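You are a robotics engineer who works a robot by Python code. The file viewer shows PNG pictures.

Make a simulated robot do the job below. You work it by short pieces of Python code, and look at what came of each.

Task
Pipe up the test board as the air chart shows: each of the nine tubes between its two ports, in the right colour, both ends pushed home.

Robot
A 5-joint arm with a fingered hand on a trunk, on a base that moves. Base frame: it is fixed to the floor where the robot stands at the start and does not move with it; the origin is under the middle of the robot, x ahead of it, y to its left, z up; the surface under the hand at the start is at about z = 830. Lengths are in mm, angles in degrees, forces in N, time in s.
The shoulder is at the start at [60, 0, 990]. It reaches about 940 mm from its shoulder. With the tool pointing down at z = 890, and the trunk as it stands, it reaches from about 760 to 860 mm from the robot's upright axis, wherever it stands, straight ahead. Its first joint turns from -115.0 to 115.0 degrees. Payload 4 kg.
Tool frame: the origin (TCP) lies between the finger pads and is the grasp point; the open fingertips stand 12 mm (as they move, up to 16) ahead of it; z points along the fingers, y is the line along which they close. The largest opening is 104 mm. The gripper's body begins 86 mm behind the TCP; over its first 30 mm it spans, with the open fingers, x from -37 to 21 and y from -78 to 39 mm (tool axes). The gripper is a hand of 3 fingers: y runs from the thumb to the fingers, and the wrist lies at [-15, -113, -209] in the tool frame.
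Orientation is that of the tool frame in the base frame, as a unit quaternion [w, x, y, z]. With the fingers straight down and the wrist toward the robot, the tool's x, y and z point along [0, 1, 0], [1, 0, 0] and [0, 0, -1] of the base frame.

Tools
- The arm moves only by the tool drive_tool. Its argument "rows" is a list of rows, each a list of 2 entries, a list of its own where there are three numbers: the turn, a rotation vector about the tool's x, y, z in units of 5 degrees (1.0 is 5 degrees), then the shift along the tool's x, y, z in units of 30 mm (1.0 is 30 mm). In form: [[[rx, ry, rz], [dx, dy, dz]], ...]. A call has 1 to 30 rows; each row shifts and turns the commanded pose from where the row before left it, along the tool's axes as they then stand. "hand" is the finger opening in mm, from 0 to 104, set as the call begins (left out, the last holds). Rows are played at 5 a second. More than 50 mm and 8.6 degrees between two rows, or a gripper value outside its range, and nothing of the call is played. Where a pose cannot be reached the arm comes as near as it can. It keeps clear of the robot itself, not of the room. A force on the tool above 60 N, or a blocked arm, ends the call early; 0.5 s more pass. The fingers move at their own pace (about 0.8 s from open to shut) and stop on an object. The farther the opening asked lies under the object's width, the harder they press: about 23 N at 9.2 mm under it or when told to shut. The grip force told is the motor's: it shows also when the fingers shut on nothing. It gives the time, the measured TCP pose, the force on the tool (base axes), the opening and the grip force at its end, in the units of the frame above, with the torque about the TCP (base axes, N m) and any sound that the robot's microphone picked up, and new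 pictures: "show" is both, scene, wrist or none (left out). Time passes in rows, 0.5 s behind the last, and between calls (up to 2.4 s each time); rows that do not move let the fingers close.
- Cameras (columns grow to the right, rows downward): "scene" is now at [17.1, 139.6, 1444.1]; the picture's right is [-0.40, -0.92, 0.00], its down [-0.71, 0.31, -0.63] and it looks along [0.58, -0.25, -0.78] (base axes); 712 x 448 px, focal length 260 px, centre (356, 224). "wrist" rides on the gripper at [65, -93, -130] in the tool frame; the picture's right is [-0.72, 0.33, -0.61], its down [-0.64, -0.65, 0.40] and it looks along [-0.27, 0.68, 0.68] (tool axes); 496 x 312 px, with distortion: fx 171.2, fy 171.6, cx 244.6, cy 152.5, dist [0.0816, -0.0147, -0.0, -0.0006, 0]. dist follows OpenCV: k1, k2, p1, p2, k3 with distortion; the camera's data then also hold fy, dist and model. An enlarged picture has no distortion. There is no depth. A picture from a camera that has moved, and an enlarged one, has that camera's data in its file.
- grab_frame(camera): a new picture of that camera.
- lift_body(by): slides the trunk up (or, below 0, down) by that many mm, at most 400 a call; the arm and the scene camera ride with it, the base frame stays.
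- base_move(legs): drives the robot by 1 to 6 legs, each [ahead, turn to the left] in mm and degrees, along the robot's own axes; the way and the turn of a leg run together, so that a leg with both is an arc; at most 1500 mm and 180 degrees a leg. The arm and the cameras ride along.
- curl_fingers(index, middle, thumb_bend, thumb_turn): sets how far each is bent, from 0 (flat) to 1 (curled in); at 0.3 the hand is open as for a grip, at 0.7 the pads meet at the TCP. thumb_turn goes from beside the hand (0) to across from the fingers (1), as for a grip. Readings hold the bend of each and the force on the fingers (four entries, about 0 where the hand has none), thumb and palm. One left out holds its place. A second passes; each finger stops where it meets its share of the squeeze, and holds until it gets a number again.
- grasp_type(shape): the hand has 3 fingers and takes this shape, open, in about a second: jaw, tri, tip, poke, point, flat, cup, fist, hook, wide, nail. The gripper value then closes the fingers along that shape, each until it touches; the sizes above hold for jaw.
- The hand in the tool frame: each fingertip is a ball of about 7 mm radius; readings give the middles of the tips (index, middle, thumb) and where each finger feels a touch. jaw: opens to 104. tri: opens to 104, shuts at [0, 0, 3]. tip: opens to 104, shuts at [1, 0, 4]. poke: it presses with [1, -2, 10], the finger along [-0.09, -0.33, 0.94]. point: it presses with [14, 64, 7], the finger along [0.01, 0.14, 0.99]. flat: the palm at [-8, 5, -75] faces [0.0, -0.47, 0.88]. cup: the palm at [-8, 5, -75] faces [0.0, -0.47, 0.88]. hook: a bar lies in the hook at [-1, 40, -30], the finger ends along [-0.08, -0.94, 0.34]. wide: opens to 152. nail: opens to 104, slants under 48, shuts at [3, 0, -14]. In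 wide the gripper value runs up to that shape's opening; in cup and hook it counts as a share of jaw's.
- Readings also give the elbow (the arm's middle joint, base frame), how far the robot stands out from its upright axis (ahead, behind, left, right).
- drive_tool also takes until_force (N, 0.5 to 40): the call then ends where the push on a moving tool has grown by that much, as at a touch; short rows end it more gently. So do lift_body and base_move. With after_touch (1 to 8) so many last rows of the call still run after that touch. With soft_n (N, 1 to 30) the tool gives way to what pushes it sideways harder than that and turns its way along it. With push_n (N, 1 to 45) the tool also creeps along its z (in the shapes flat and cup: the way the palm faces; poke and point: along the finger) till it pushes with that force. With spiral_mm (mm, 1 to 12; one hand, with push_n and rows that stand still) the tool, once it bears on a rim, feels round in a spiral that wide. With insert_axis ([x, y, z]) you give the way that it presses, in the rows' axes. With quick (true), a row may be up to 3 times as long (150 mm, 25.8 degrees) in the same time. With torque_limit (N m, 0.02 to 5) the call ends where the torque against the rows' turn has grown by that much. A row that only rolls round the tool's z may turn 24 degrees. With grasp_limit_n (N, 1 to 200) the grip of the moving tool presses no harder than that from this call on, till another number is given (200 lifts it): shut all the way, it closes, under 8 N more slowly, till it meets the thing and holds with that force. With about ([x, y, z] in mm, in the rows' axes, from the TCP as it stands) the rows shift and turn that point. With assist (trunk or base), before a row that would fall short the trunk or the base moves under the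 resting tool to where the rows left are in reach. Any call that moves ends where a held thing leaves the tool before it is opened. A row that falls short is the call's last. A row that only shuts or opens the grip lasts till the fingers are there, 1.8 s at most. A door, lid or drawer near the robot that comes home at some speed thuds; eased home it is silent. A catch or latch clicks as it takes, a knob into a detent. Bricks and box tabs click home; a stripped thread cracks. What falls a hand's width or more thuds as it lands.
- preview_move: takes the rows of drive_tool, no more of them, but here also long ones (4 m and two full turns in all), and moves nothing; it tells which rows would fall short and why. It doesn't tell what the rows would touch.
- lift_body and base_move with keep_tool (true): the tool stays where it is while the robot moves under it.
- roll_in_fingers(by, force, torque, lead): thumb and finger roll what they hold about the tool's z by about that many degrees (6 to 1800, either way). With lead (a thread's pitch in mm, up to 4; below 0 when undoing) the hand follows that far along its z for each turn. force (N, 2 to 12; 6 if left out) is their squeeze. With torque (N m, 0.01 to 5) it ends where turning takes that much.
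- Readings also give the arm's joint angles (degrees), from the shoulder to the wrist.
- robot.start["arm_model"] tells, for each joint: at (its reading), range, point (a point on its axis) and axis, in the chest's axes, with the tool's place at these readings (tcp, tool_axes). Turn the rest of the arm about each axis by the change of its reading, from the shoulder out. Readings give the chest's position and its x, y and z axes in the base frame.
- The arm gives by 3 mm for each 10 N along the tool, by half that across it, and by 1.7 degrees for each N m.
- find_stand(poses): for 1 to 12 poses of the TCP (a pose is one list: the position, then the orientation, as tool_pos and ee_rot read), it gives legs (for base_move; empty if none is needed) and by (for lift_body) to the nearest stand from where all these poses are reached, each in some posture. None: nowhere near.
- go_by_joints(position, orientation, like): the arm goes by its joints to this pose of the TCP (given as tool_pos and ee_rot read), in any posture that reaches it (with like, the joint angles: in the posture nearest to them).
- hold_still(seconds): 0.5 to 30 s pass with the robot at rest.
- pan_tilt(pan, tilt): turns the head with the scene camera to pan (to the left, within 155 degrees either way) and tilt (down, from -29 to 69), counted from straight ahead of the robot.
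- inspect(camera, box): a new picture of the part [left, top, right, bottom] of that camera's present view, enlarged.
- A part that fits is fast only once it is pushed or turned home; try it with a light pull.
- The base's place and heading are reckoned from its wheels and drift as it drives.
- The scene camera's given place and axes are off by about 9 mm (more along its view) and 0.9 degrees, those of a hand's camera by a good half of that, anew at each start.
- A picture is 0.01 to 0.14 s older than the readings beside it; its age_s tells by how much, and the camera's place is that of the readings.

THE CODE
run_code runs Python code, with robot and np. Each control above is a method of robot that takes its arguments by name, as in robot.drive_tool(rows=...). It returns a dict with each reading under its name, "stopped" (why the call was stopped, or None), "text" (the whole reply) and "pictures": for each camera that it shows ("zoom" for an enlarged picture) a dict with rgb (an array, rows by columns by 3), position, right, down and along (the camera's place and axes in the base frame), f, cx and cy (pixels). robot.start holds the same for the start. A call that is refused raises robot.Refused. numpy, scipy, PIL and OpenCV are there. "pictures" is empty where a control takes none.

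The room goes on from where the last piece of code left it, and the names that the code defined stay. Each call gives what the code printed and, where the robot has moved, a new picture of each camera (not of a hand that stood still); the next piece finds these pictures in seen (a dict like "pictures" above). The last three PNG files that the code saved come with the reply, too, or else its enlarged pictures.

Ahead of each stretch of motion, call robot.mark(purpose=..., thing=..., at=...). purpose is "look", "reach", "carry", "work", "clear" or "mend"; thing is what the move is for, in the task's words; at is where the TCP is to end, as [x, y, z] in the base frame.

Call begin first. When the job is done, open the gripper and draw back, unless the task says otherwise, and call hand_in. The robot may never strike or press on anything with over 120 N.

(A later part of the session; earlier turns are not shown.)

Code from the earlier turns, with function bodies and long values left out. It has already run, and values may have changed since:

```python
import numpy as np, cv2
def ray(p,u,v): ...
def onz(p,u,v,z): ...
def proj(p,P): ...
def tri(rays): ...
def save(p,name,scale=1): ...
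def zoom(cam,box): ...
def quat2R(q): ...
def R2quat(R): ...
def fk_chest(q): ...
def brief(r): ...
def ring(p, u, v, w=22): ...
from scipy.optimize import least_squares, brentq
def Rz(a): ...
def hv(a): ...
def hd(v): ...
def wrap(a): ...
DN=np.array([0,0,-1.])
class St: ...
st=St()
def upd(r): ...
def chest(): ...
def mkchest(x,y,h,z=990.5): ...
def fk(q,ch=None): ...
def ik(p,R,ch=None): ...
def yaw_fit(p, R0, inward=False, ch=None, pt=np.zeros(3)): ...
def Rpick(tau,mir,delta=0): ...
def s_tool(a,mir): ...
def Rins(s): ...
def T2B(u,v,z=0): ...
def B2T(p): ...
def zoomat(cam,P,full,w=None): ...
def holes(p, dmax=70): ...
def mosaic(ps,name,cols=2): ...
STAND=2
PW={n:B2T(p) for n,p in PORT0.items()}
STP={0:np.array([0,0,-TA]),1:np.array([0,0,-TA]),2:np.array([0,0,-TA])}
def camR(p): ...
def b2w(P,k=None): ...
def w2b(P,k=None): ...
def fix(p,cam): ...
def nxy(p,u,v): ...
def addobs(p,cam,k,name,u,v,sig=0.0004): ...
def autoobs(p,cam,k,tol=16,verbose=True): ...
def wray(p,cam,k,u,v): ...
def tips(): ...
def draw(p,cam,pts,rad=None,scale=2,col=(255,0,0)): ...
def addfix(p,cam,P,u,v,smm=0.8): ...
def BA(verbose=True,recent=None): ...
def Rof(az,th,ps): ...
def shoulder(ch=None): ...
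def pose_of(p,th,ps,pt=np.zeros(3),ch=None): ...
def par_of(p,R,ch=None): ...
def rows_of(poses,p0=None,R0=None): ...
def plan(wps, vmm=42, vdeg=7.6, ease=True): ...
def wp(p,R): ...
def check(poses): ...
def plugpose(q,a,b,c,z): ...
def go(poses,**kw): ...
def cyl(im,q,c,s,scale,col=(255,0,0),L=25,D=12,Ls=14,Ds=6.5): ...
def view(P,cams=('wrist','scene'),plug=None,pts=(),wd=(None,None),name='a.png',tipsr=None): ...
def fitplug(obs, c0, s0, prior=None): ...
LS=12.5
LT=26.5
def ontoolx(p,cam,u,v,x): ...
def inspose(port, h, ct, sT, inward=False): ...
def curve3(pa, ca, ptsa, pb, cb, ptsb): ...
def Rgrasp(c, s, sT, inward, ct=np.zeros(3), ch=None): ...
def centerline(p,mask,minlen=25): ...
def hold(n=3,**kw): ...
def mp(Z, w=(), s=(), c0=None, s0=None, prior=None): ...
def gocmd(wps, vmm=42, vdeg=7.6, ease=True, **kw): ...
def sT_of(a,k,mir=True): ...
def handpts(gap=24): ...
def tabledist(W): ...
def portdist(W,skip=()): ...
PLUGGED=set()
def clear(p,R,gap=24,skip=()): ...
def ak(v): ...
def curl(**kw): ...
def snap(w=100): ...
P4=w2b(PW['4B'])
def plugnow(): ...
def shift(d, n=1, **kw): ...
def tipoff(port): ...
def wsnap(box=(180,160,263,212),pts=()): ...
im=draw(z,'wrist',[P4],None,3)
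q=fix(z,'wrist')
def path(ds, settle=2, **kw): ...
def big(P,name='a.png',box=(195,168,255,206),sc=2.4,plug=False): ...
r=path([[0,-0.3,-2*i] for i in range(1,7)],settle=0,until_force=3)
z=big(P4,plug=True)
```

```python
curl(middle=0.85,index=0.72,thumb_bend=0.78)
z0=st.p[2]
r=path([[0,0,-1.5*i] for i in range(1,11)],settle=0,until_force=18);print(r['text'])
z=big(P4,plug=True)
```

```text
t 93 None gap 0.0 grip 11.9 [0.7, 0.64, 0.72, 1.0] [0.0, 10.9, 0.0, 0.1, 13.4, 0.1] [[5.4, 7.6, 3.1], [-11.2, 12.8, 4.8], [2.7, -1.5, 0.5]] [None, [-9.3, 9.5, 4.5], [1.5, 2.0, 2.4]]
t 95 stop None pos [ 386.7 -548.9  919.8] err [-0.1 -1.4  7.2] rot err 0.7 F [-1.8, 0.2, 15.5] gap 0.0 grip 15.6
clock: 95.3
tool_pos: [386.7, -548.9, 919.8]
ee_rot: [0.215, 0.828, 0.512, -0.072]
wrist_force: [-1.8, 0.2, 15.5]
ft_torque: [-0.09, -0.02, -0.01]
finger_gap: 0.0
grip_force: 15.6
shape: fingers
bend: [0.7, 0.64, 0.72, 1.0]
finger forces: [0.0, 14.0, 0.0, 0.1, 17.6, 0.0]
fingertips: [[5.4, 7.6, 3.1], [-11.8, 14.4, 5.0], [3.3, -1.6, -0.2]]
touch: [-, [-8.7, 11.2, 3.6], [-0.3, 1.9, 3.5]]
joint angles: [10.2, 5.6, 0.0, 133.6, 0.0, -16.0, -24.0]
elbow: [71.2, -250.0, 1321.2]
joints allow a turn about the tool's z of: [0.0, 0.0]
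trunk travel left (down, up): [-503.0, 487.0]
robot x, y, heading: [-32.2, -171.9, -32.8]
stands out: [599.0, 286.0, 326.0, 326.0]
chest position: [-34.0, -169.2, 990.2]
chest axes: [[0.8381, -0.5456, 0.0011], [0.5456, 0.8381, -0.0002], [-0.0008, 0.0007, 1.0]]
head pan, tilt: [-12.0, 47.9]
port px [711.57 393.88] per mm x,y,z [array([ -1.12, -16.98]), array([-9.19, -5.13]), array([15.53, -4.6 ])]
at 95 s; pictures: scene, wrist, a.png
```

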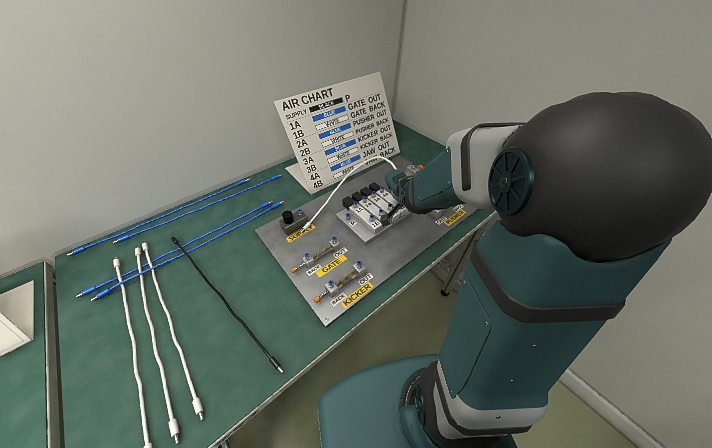

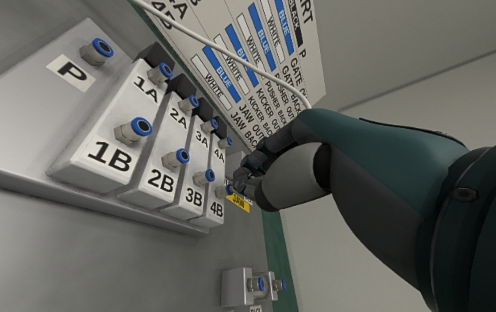

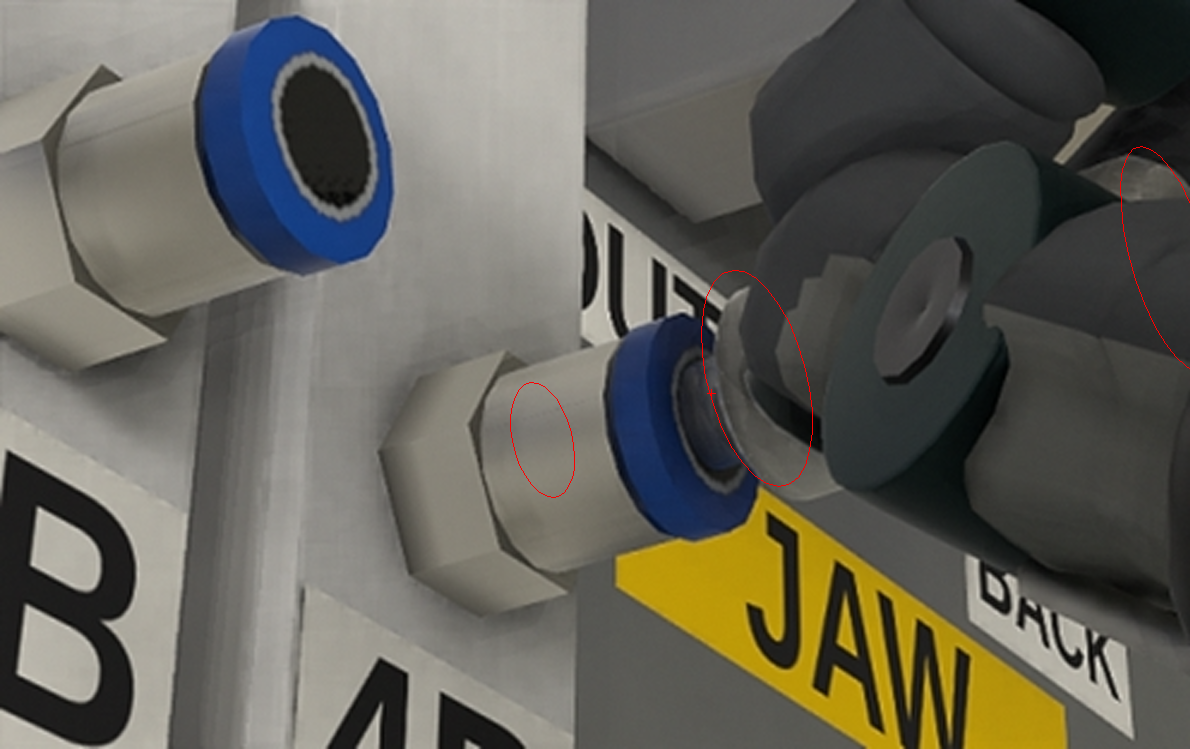

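```python
def rel(ds,**kw):
    # rows of pure shifts (base frame), each from the commanded pose before it
    rows=[[[0,0,0],(st.R.T@np.array(d,float)/30).tolist()] for d in ds]
    r=upd(robot.drive_tool(rows=rows,**kw));st.cmd=None
    h=[l for l in r['text'].split('\n') if 'heard' in l]
    print('t %.0f'%r['clock'],r['stopped'],'pos',st.p,'F',r['wrist_force'],r.get('mean force'),'fing',r['finger forces'],h);return r
r=rel([[0,0,-1.5]]*5,until_force=14)
z=big(P4,plug=True)
```

```text
t 97 None pos [ 386.3 -548.   912.6] F [-1.1, -1.1, 18.1] None fing [0.1, 14.6, 0.0, 0.1, 18.4, 0.1] ['heard: snap']
port px [802.04 392.63] per mm x,y,z [array([ -1.42, -17.05]), array([-8.81, -5.21]), array([15.81, -4.66])]
at 97 s; pictures: scene, wrist, a.png
```

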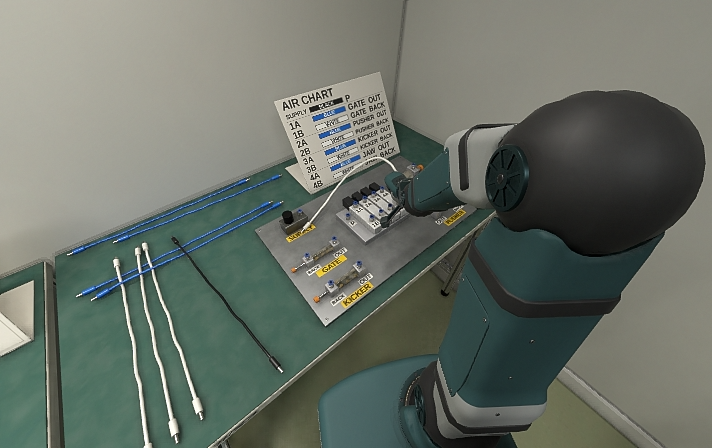

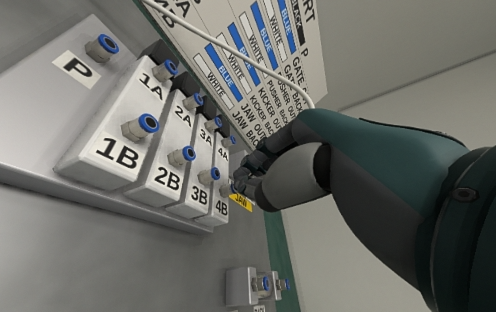

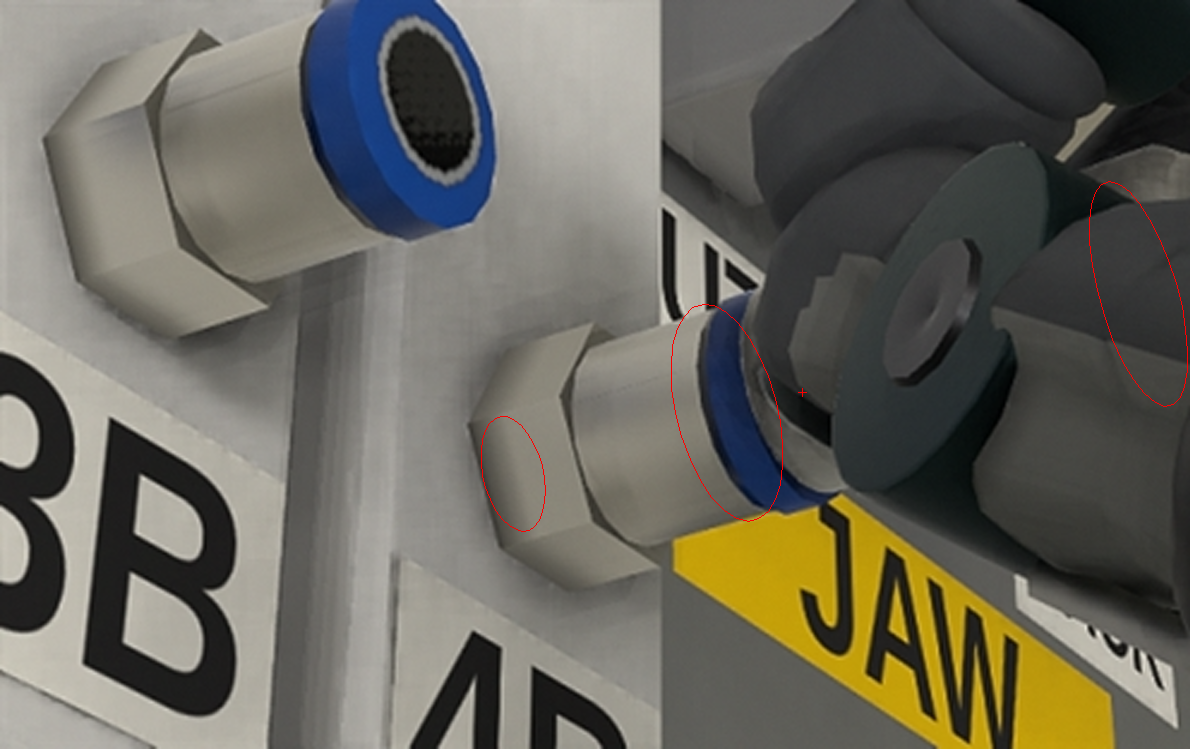

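```python
r=rel([[0,0,4],[0,0,4],[0,0,3],[0,0,0],[0,0,0]])
z=big(P4)
```

```text
t 98 None pos [ 384.5 -549.   915.2] F [0.0, -3.6, -1.2] [0.64, -4.18, -0.65] fing [0.1, 12.8, 0.0, 0.0, 12.4, 0.1] []
port px [777.21 397.67] per mm x,y,z [array([ -1.18, -17.1 ]), array([-9.07, -5.09]), array([15.65, -4.5 ])]
at 98 s; pictures: scene, wrist, a.png
```

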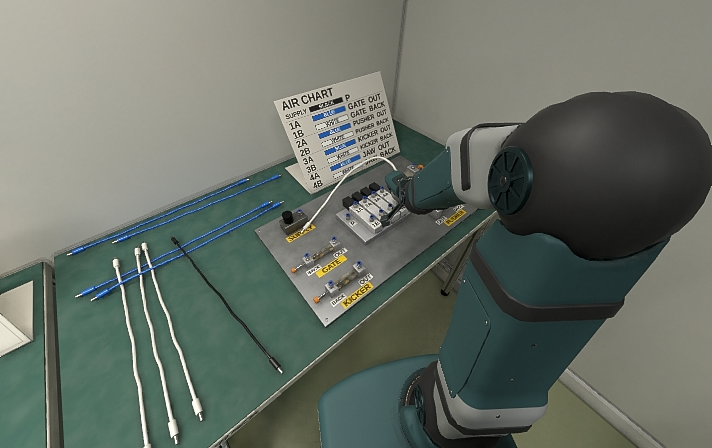

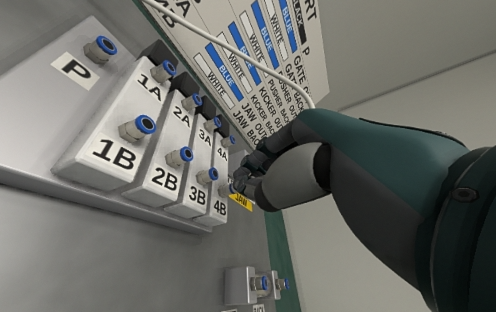

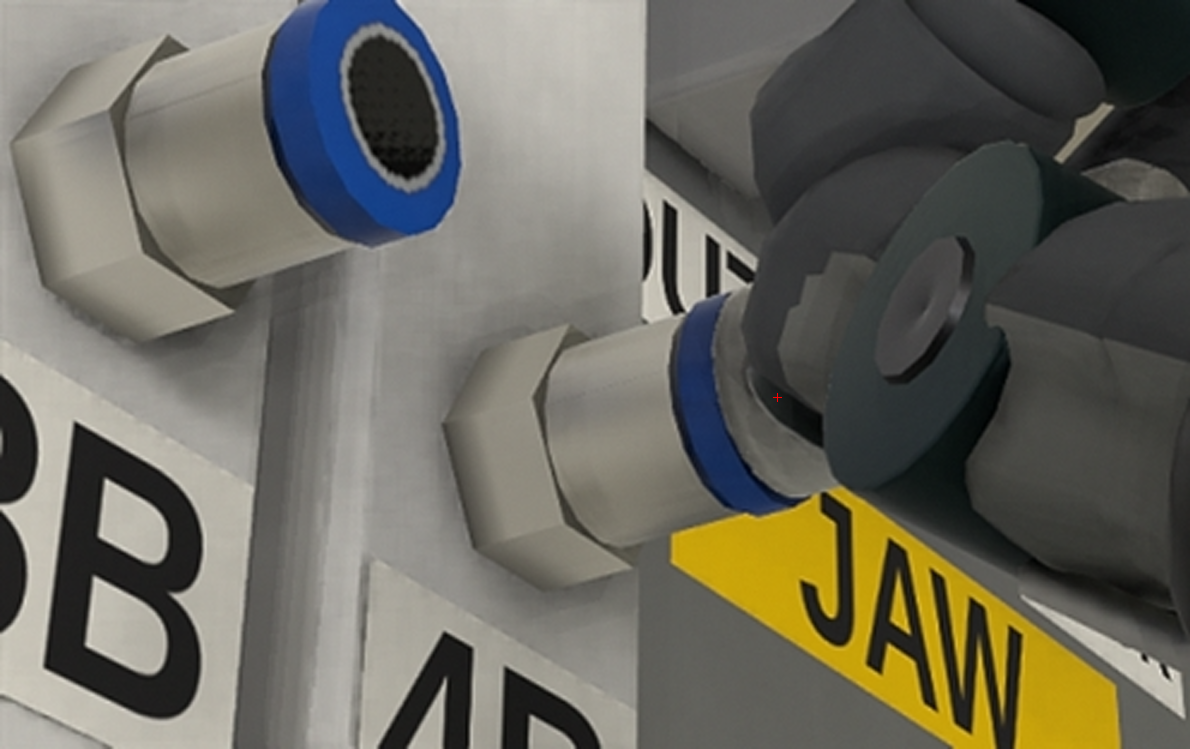

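```python
r=rel([[0,0.8,3.5],[0,0,0],[0,0,0]])
PLUGGED.add('4B')
robot.mark(purpose='clear',thing='white tube',at=[330,-470,1010])
r=hold(1,hand=26);print(r['shape'])
w0=wp(st.p,st.R);x_,y_,z_=st.R.T
d1=-z_*22+x_*24;d2=d1-y_*55+[0,0,35]+x_*10
r=gocmd([w0+np.r_[d1,0,0],w0+np.r_[d2,8,0]],vmm=25)
a=zoom('scene',[275,135,420,245]);b=zoom('scene',[280,200,340,238]);mosaic([a,b],'a.png')
```

```text
t 99 None pos [ 385.5 -548.7  915.3] F [0.7, -4.5, -5.8] [0.52, -4.69, -5.68] fing [0.1, 12.4, 0.1, 0.0, 11.4, 0.0] []
t 100 None gap 27.5 grip 0.1 [0.0, 0.1, 0.0, 0.0, 0.1, 0.1] [[5.3, 20.7, 3.9], [-11.0, 22.3, 2.5], [-0.1, -21.1, 2.8]] None [0.2, -1.04, -1.85]
jaw
t 101 stop None pos [ 351.6 -488.8  946.9] err [ 1.61  0.14 -0.94] rot err 0.3 F [-0.4, 0.0, -0.7] gap 25.6 grip 0.0
at 101 s; pictures: scene, wrist, a.png
```

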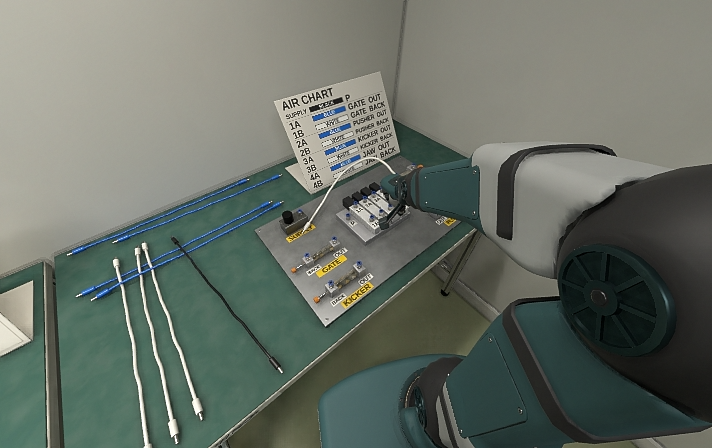

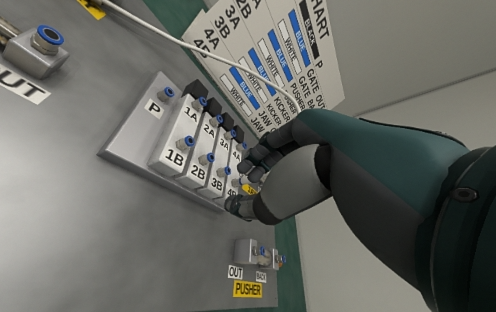

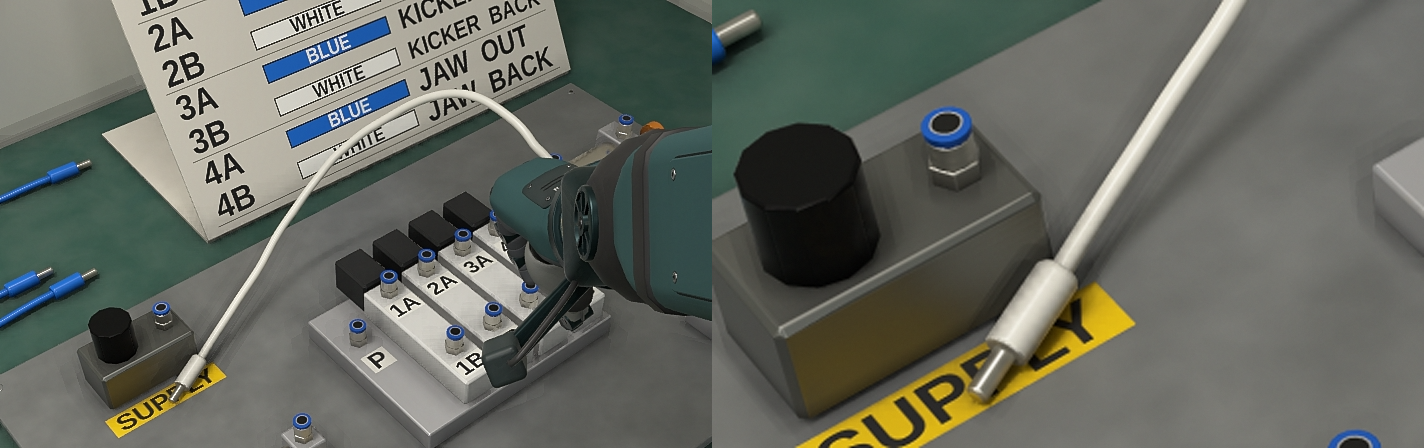

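```python
def fit1(z,cam,pts,c0,s0,ztip=None):
    # one view, with the tip's height known
    def f(x):
        c=x[:3];s=x[3:]/np.linalg.norm(x[3:]);o=[]
        for t,u,v in pts:
            a,d=ray(fix(z,cam),u,v);o+=list(np.cross(c+t*s-a,d)/.3)
        if ztip is not None: o.append(((c+LT*s)[2]-3*np.sqrt(1-s[2]**2)-ztip)/.3)
        return np.r_[o,(np.linalg.norm(x[3:])-1)*10,(c-c0)/100,(s-s0)/2.]
    so=least_squares(f,np.r_[c0,s0]);x=so.x;c,s=x[:3],x[3:]/np.linalg.norm(x[3:])
    print('cost %.1f'%so.cost,'c',c,'hd %.0f pitch %.0f'%(hd(s),np.degrees(np.arcsin(s[2]))));return c,s
c,s=fit1(b,'scene',[(LT,982-712,394),(LS,1009-712,347),(-LS,1057-712,273)],np.array([525,-310,858.]),hv(100)*.85+DN*.5,841)
q=fix(b,'scene');print('supply block',[b2w(onz(q,u-712,v,z)) for u,v,z in [(800,417,841),(1053,272,841),(779,329,871),(1040,192,871)]],'knob',b2w(onz(q,800-712,165,897)),PW['SUP'])
BOXES=[]
def boxdist(W):
    d=np.full(len(W),999.)
    for lo,hi in BOXES: d=np.minimum(d,np.linalg.norm(np.maximum(np.maximum(np.array(lo)-W,W-np.array(hi)),0),axis=1))
    return d
```

```text
cost 1.9 c [ 542.48 -324.19  847.48] hd 112 pitch -8
supply block [array([ 594.46, -227.65,  841.  ]), array([ 595.96, -302.22,  841.  ]), array([ 596.32, -229.56,  871.  ]), array([ 595.36, -302.68,  871.  ])] knob [ 616.2  -252.17  897.  ] [ 611.38 -289.06  892.37]
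at 101 s; pictures: none, as the robot has not moved
```

```python
def trace(p,seed,mask,step=6,n=400,d0=None):
    # follow a thin bright/blue band in mask from seed
    dt=cv2.distanceTransform(mask.astype(np.uint8),cv2.DIST_L2,5);dt=cv2.GaussianBlur(dt,(0,0),1.)
    from scipy.ndimage import map_coordinates as mc
    P=[np.array(seed,float)];d=np.array(d0,float)/np.linalg.norm(d0)
    for i in range(n):
        A=np.radians(np.linspace(-28,28,57));D=np.c_[d[0]*np.cos(A)-d[1]*np.sin(A),d[0]*np.sin(A)+d[1]*np.cos(A)]
        Q=P[-1]+step*D;v=mc(dt,Q.T[::-1],order=1)-.3*A**2;k=int(np.argmax(v))
        if v[k]<.5: break
        P.append(Q[k]);d=.6*d+.4*D[k];d/=np.linalg.norm(d)
    return np.array(P)
wz=zoom('wrist',[80,0,320,150]);mosaic([draw(wz,'wrist',[],None,2),draw(a,'scene',[],None,1.39)],'a.png')
```

```text
at 101 s; pictures: a.png
```

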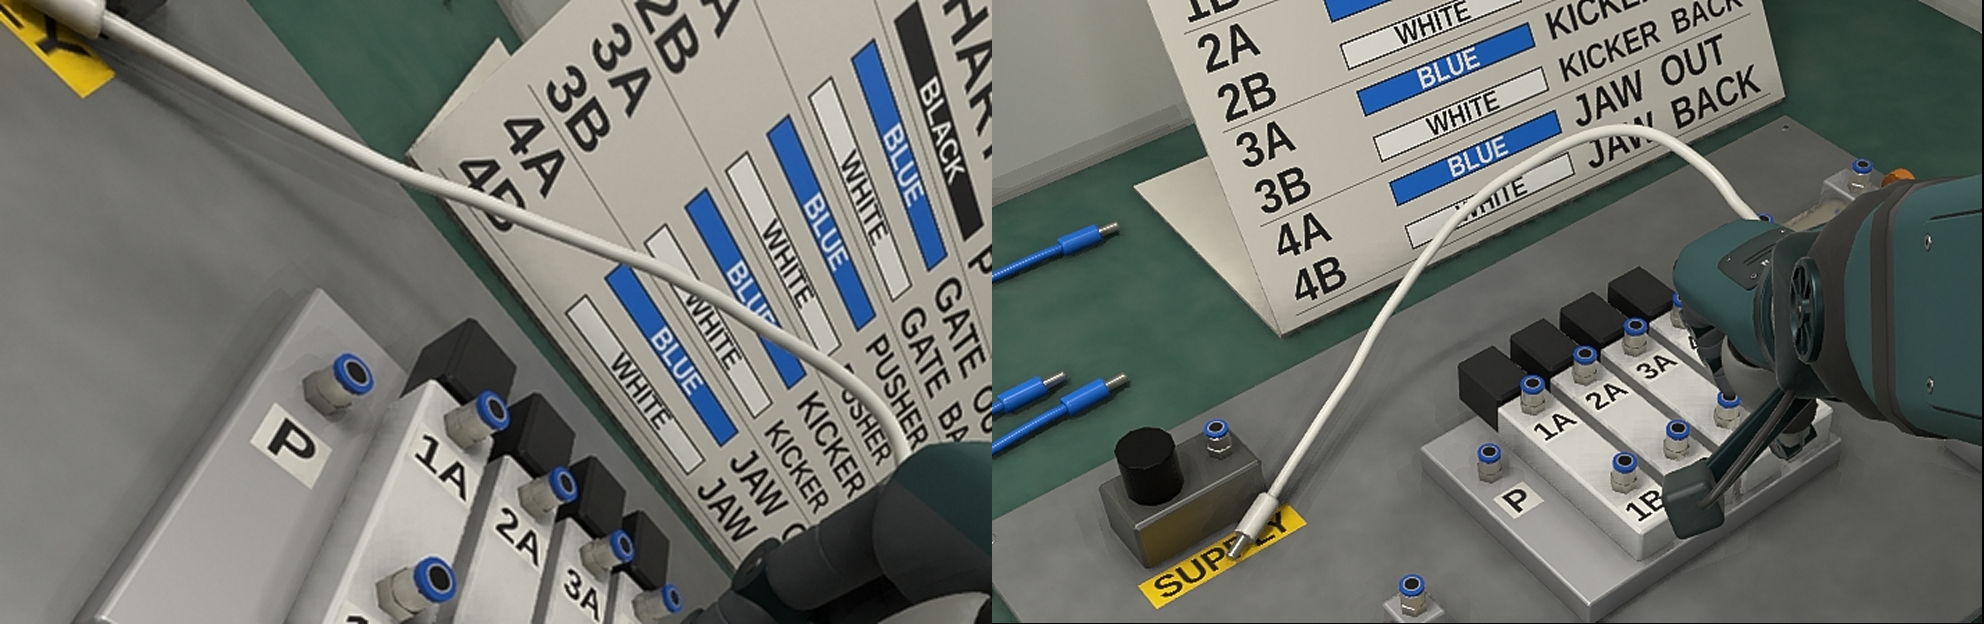

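```python
pw_=np.array([(100,17),(150,44),(200,71),(300,126),(400,169),(500,205),(600,243),(700,291),(800,347),(860,391),(890,422),(904,448)])/2
ps_=(np.array([(1273,499),(1296,463),(1320,420),(1349,376),(1378,326),(1410,279),(1450,228),(1500,180),(1550,145),(1600,130),(1650,136),(1700,163),(1725,192),(1755,216)])-[992,0])/1.39
cv=curve3(a,'scene',ps_[:-2],wz,'wrist',pw_);print(cv);print([b2w(x[:3]).round() for x in cv]);print(np.cumsum(np.linalg.norm(np.diff(cv[:,:3],axis=0),axis=1)))
```

```text
[[ 542.81 -335.5   853.24    0.53]
 [ 548.08 -356.39  860.25    0.13]
 [ 560.27 -383.69  864.69    0.1 ]
 [ 563.63 -408.63  878.03    0.4 ]
 [ 569.21 -436.44  893.95    0.22]
 [ 569.25 -460.95  911.73    0.51]
 [ 566.36 -489.89  932.63    0.14]
 [ 555.61 -517.51  955.07    0.23]
 [ 537.86 -537.43  976.08    0.3 ]
 [ 510.29 -546.42  994.24    0.3 ]
 [ 478.27 -547.4  1005.22    0.07]
 [ 444.85 -530.73 1011.98    9.64]]
[array([ 584., -300.,  853.]), array([ 591., -320.,  860.]), array([ 606., -346.,  865.]), array([ 612., -371.,  878.]), array([ 621., -398.,  894.]), array([ 623., -422.,  912.]), array([ 624., -451.,  933.]), array([ 616., -480.,  955.]), array([ 600., -501.,  976.]), array([ 574., -513.,  994.]), array([ 542., -517., 1005.]), array([ 507., -504., 1012.])]
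[ 22.65  52.88  81.36 113.89 144.17 179.99 217.16 251.12 285.34 319.19 357.15]
at 101 s; pictures: none, as the robot has not moved
```

```python
BOXES=[([595,-303,841],[632,-228,872]),([602,-266,841],[630,-238,899]),     # supply block, knob
 ([415,-565,841],[590,-368,857]),([425,-558,841],[590,-412,880]),([545,-558,841],[592,-412,886]),   # manifold, valves, solenoids
 ([458,-320,841],[484,-210,863]),([463,-215,841],[478,-165,859]),([349,-322,841],[378,-210,867]),([355,-215,841],[372,-165,862]),
 ([535,-740,841],[573,-612,880]),([545,-790,841],[563,-740,868]),([360,-745,841],[392,-618,868]),([367,-790,841],[384,-745,862]),
 ([705,-850,832],[900,-405,1100])]
def clear(p,R,gap=24,skip=(),full=False):
    H=handpts(gap);s_=STP[STAND];W=(Rz(s_[2])@(p[:,None]+R@H[:,:3].T)).T+[s_[0],s_[1],0]
    d=np.minimum(np.minimum(tabledist(W),portdist(W,skip)),boxdist(W))-H[:,3]
    if full: return d,H,W
    k=int(np.argmin(d));return round(float(d[k]),1),H[k,:3].round().tolist()
def scan(c,s,ct,cost,gap=22,ths=range(0,171,4),pss=range(-168,169,4),top=6,minclear=1.,skip=(),ch=None):
    out=[]
    for th in ths:
        for ps in pss:
            p,R=pose_of(c,th,ps,ct,ch);a_,k_=ak(R.T@s);e=cost(a_,k_,th,ps)
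            if e is not None and e<60: out.append((e,th,ps,a_,k_,p,R))
    out.sort(key=lambda x:x[0]);res=[]
    for e,th,ps,a_,k_,p,R in out:
        q,off,ok=ik(p,R,ch)
        if not ok: continue
        cl=clear(p,R,gap,skip)
        if cl[0]<minclear: continue
        res.append((p,R,th,ps));print('e %.1f th %d ps %d a %.0f k %.0f'%(e,th,ps,a_,k_),cl,q.round())
        if len(res)>=top: break
    return res
cT=np.array([553.5,-368.5,862.2]);sT_=np.array([-.33,.91,-.22]);sT_/=np.linalg.norm(sT_)
gt=np.array([-2,0,0.])
G1=scan(cT,sT_,gt,lambda a,k,th,ps:abs(a-65)*.5+abs(k-3)*1.5 if a>30 else None)
```

```text
e 20.7 th 76 ps -28 a 80 k -6 (1.2, [6.0, 28.0, -26.0]) [-16.  33.   0.  88.   0.  44. -28.]
e 20.9 th 80 ps -24 a 76 k -7 (1.5, [6.0, 20.0, 4.0]) [-16.  36.   0.  84.   0.  50. -24.]
e 24.1 th 72 ps -28 a 82 k -7 (1.5, [6.0, 28.0, -26.0]) [-16.  31.   0.  93.   0.  38. -28.]
e 24.5 th 76 ps -24 a 78 k -9 (2.3, [6.0, 20.0, 4.0]) [-16.  33.   0.  88.   0.  44. -24.]
e 24.5 th 80 ps -20 a 73 k -11 (1.7, [6.0, 20.0, 4.0]) [-16.  36.   0.  84.   0.  50. -20.]
e 27.4 th 68 ps -28 a 84 k -9 (1.9, [6.0, 26.0, -20.0]) [-16.  29.   0.  97.   0.  32. -28.]
at 101 s; pictures: none, as the robot has not moved
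```

```python
cT=np.array([561,-390,867.6]);sT_=np.array([-.27,.9,-.32]);sT_/=np.linalg.norm(sT_)
G1=scan(cT,sT_,gt,lambda a,k,th,ps:abs(a-65)*.5+abs(k-3)*1.5 if a>30 else None,top=3,minclear=2)
p1,R1=G1[0][:2]
cP=np.array([541.5,-323.5,850.]);sP=np.array([-.2,.95,-.25]);sP/=np.linalg.norm(sP)
cl_=R1.T@(cP-p1);sl_=R1.T@sP;print(cl_,sl_)
tipl=cl_+LT*sl_
res=[]
for th in range(20,130,4):
    for ps in range(-120,20,4):
        p,R=pose_of(np.array([508,-308,843.5]),th,ps,tipl);s_=R@sl_;pt=np.degrees(np.arcsin(s_[2]))
        e=abs(wrap(hd(s_)-62))+abs(pt+45)
        if e<8 and ik(p,R)[2]: print(th,ps,p,'hd %.0f pitch %.0f'%(hd(s_),pt),clear(p,R))
```

```text
e 2.1 th 92 ps -24 a 68 k 4 (4.6, [-11.0, 20.0, 4.0]) [-14.  47.   0.  64.   0.  71. -24.]
e 3.9 th 92 ps -20 a 65 k 0 (4.6, [-11.0, 20.0, 4.0]) [-14.  47.   0.  64.   0.  71. -20.]
e 4.5 th 88 ps -24 a 69 k 1 (5.5, [6.0, 20.0, 4.0]) [-14.  44.   0.  69.   0.  65. -24.]
[65.71  1.1  22.95] [0.96 0.08 0.28]
20 -36 [ 485.68 -368.48  914.69] hd 69 pitch -45 (27.6, [68.0, -100.0, -137.0])
at 101 s; pictures: none, as the robot has not moved
```

```python
p1,R1=pose_of(cT,92,-24,gt)
robot.mark(purpose='reach',thing='white tube',at=p1.tolist())
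w1=wp(p1,R1)
r=gocmd([[440,-410,965,62,-24],wp(p1-R1[:,2]*35,R1),wp(p1-R1[:,2]*8,R1),w1],vmm=34,hand=22)
Z=view(cT,pts=list(cv[:5,:3]),wd=(150,None),tipsr=6.3);print(r['finger forces'],r['fingertips'])
```

```text
t 104 stop None pos [ 559.8 -386.8  866.8] err [-1.02  1.21 -0.83] rot err 0.2 F [0.1, 0.7, 0.0] gap 21.4 grip 0.1
[0.0, 0.2, 0.1, 0.0, 0.1, 0.0] [[5.7, 18.0, 4.5], [-11.3, 18.3, 4.4], [-0.1, -18.9, 2.0]]
at 104 s; pictures: scene, wrist, a.png
```

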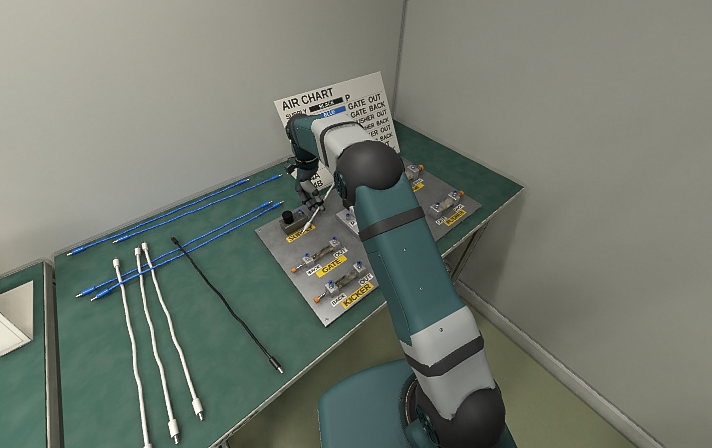

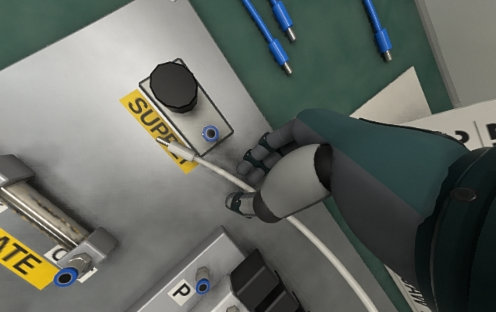

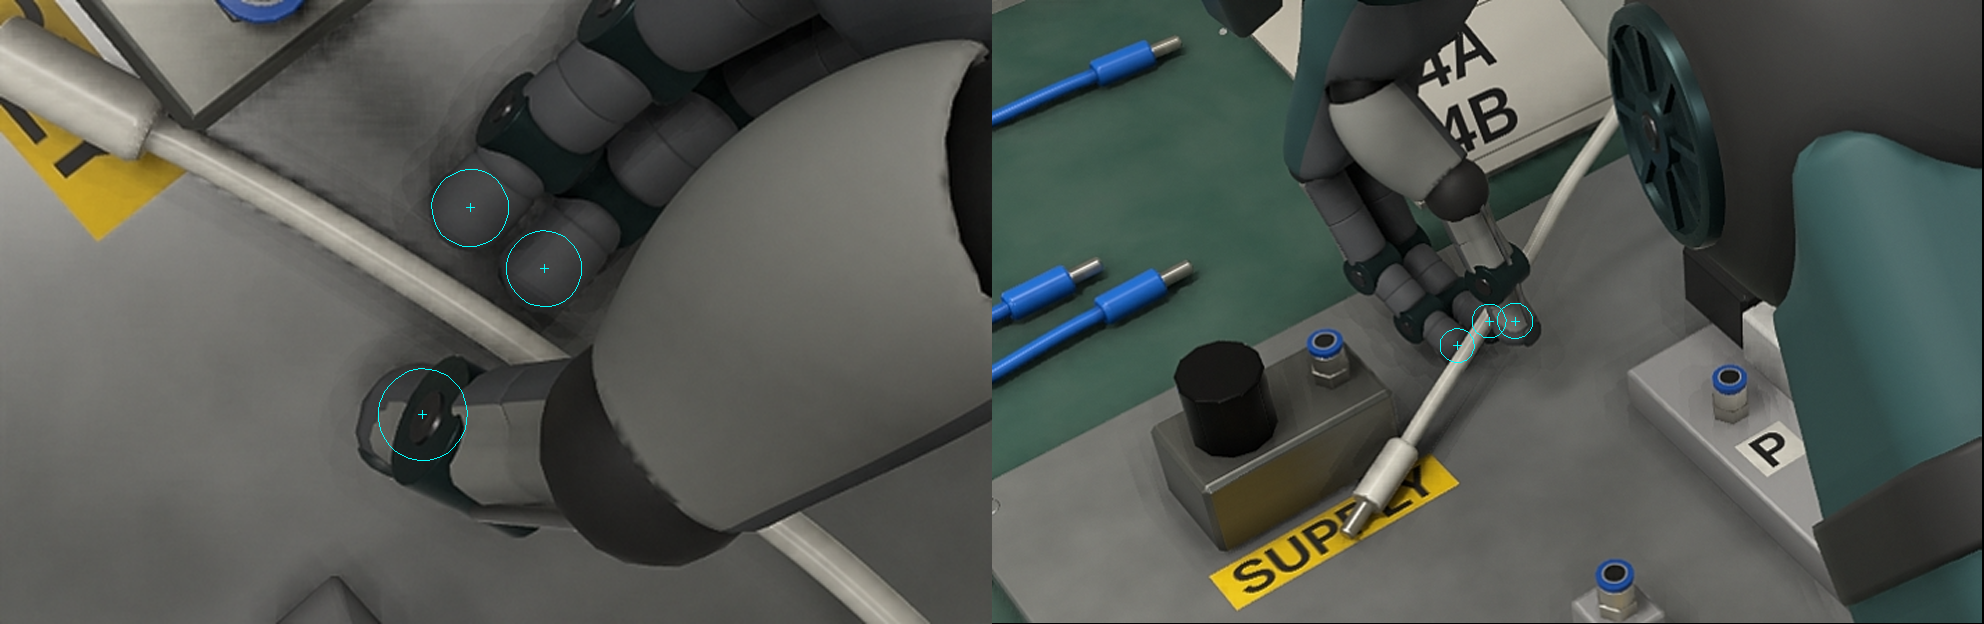

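```python
r=hold(4,hand=0,grasp_limit_n=8)
p2,R2=pose_of(np.array([506,-308,844.5]),22,-36,tipl)
robot.mark(purpose='carry',thing='white tube',at=p2.tolist())
r=gocmd([w1+[-22,-2,14,-8,-3],wp(p2,R2)+[14,0,8,16,2],wp(p2,R2)],vmm=25)
print(r['fingertips'])
Z=view(np.array([500,-330,870.]),wd=(170,None))
```

```text
t 106 None gap 0.0 grip 8.0 [0.0, 0.1, 0.1, 0.0, 0.1, 0.0] [[7.0, 6.2, 4.9], [-10.6, 4.7, 4.8], [-0.1, -9.2, 4.1]] None [0.09, -0.14, 0.03]
t 109 stop None pos [ 487.7 -368.3  914.8] err [ 1.75  0.95 -0.91] rot err 0.2 F [-0.2, 0.3, -0.1] gap 0.0 grip 7.7
[[6.2, 6.6, 4.7], [-10.6, 4.7, 4.8], [0.0, -8.5, 4.6]]
at 109 s; pictures: scene, wrist, a.png
```

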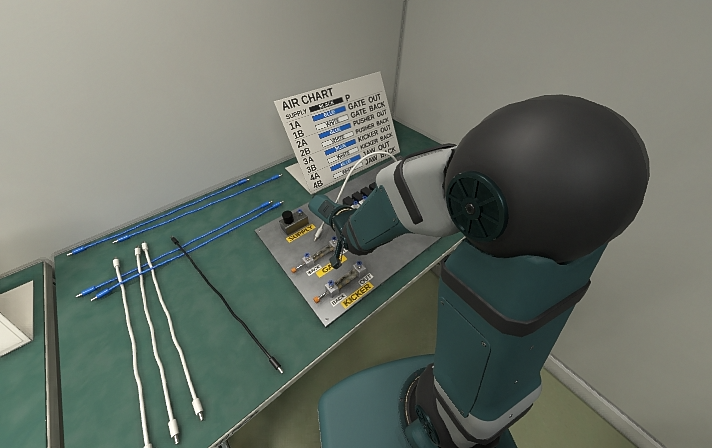

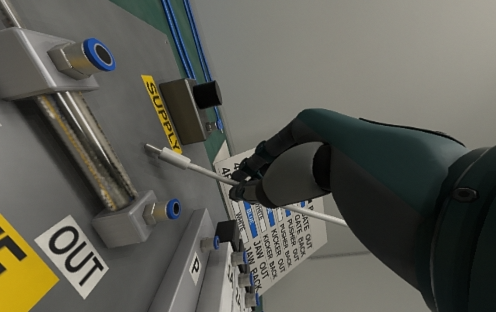

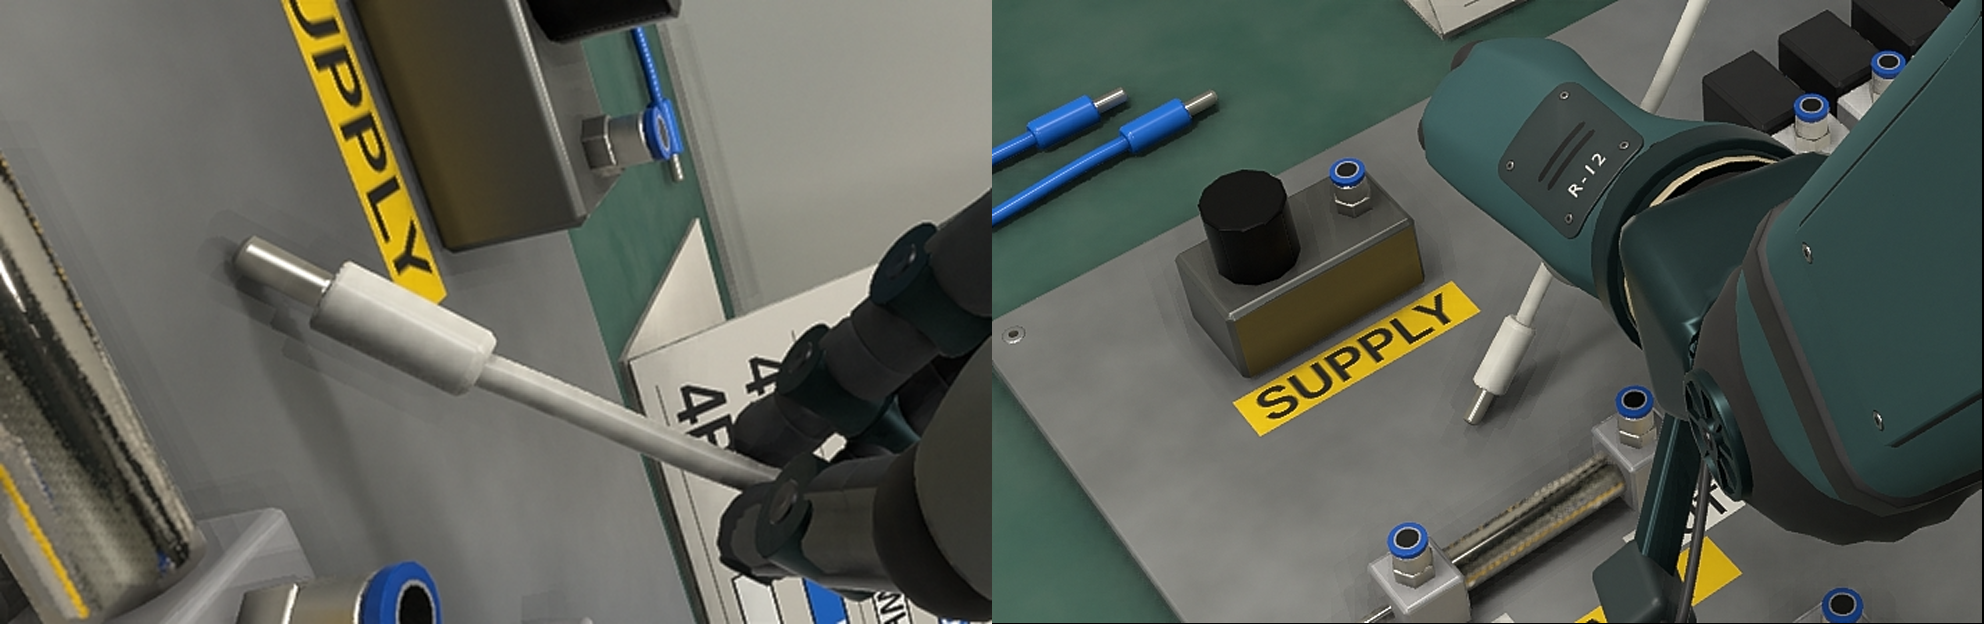

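```python
robot.mark(purpose='reach',thing='white tube plug',at=[498,-325,865])
r=hold(2,hand=26)
Z=view(np.array([500,-325,865.]),wd=(130,None))
```

```text
t 110 None gap 25.4 grip 0.0 [0.1, 0.1, 0.0, 0.0, 0.0, 0.1] [[5.6, 19.8, 4.4], [-11.1, 21.2, 3.9], [-0.6, -22.4, 3.0]] None [0.33, 0.04, 0.09]
at 110 s; pictures: scene, wrist, a.png
```

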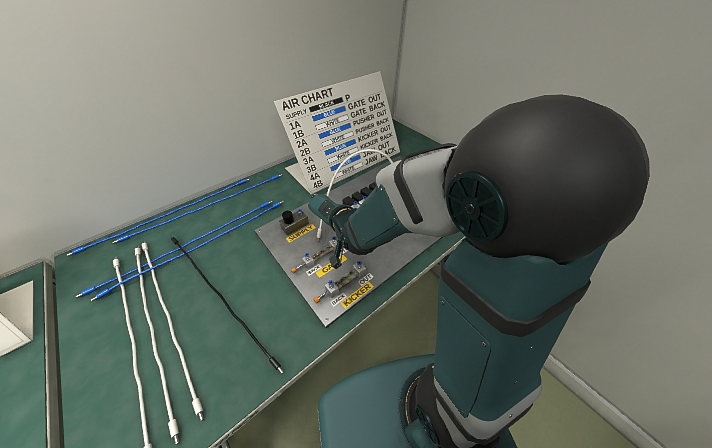

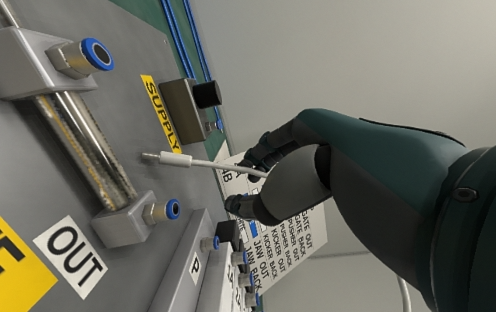

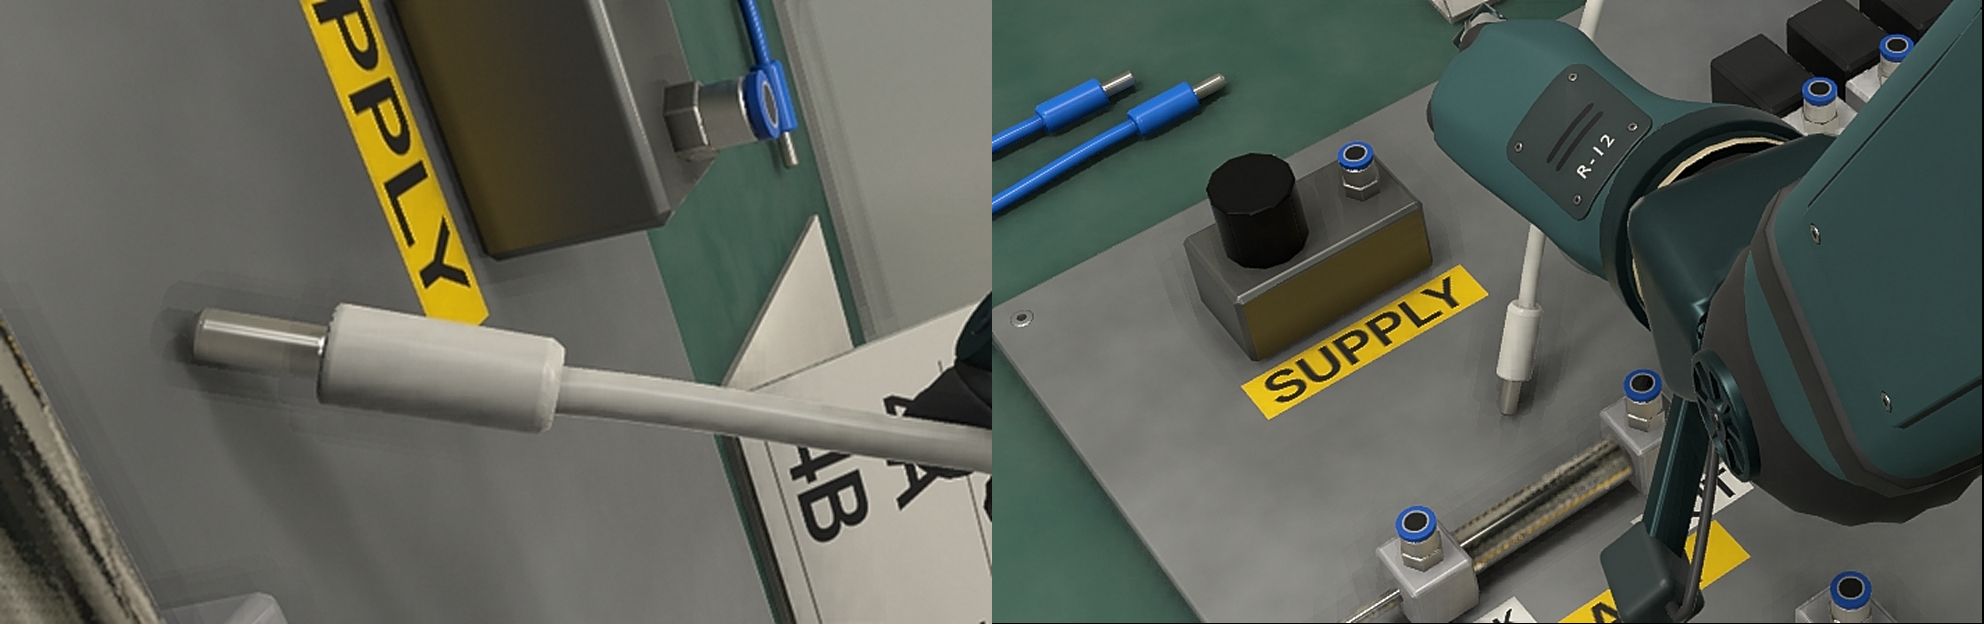

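```python
c,s=mp(Z,w=[(LT,200,335),(LS,328,351),(-LS,555,385)],s=[(LT,1509,409),(LS,1514,371),(-LS,1524,309)],c0=np.array([495,-325,865.]),s0=hv(80)*.5+DN*.85)
print(c+LT*s,'in tool',st.R.T@(c-st.p),st.R.T@s)
CT=np.array([1,1,1.8])
G2=scan(c,s,CT,lambda a,k,th,ps:abs(a-38)*.7+abs(k-2)*1.5+abs(th-50)*.03,top=5,minclear=2)
```

```text
fit cost 4.8
c [ 482.38 -323.61  866.91] s [-0.13  0.43 -0.89] hd 107 pitch -63
[ 478.89 -312.23  843.23] in tool [ 63.5  -14.28  10.61] [ 0.84 -0.37  0.4 ]
e 1.1 th 60 ps -24 a 38 k 2 (8.9, [0.0, -20.0, 3.0]) [-18.  13.   0. 121.   0.  16. -24.]
e 3.9 th 56 ps -28 a 42 k 1 (8.4, [0.0, -20.0, 3.0]) [-19.  12.   0. 124.   0.  10. -28.]
e 4.4 th 60 ps -20 a 36 k 0 (9.0, [0.0, -20.0, 3.0]) [-18.  13.   0. 121.   0.  16. -20.]
e 4.6 th 64 ps -16 a 32 k 2 (9.9, [0.0, -20.0, 3.0]) [-18.  15.   0. 118.   0.  22. -16.]
e 5.5 th 56 ps -24 a 39 k -1 (8.3, [0.0, -20.0, 3.0]) [-18.  12.   0. 124.   0.  10. -24.]
at 110 s; pictures: none, as the robot has not moved
```

```python
pg,Rg=G2[0][:2]
robot.mark(purpose='reach',thing='white tube plug',at=pg.tolist())
r=gocmd([wp(pg-s*24,Rg)+[0,0,0,-10,-3],wp(pg,Rg)],vmm=22)
Z=view(c,plug=(c,s),wd=(110,None),tipsr=6.3);print(r['finger forces'])
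```

```text
t 112 stop None pos [ 482.  -324.2  869.4] err [0.26 0.07 0.4 ] rot err 0.3 F [0.1, -0.4, -0.6] gap 25.3 grip 0.0
[0.0, 0.0, 0.0, 0.1, 0.0, 0.0]
at 112 s; pictures: scene, wrist, a.png
```

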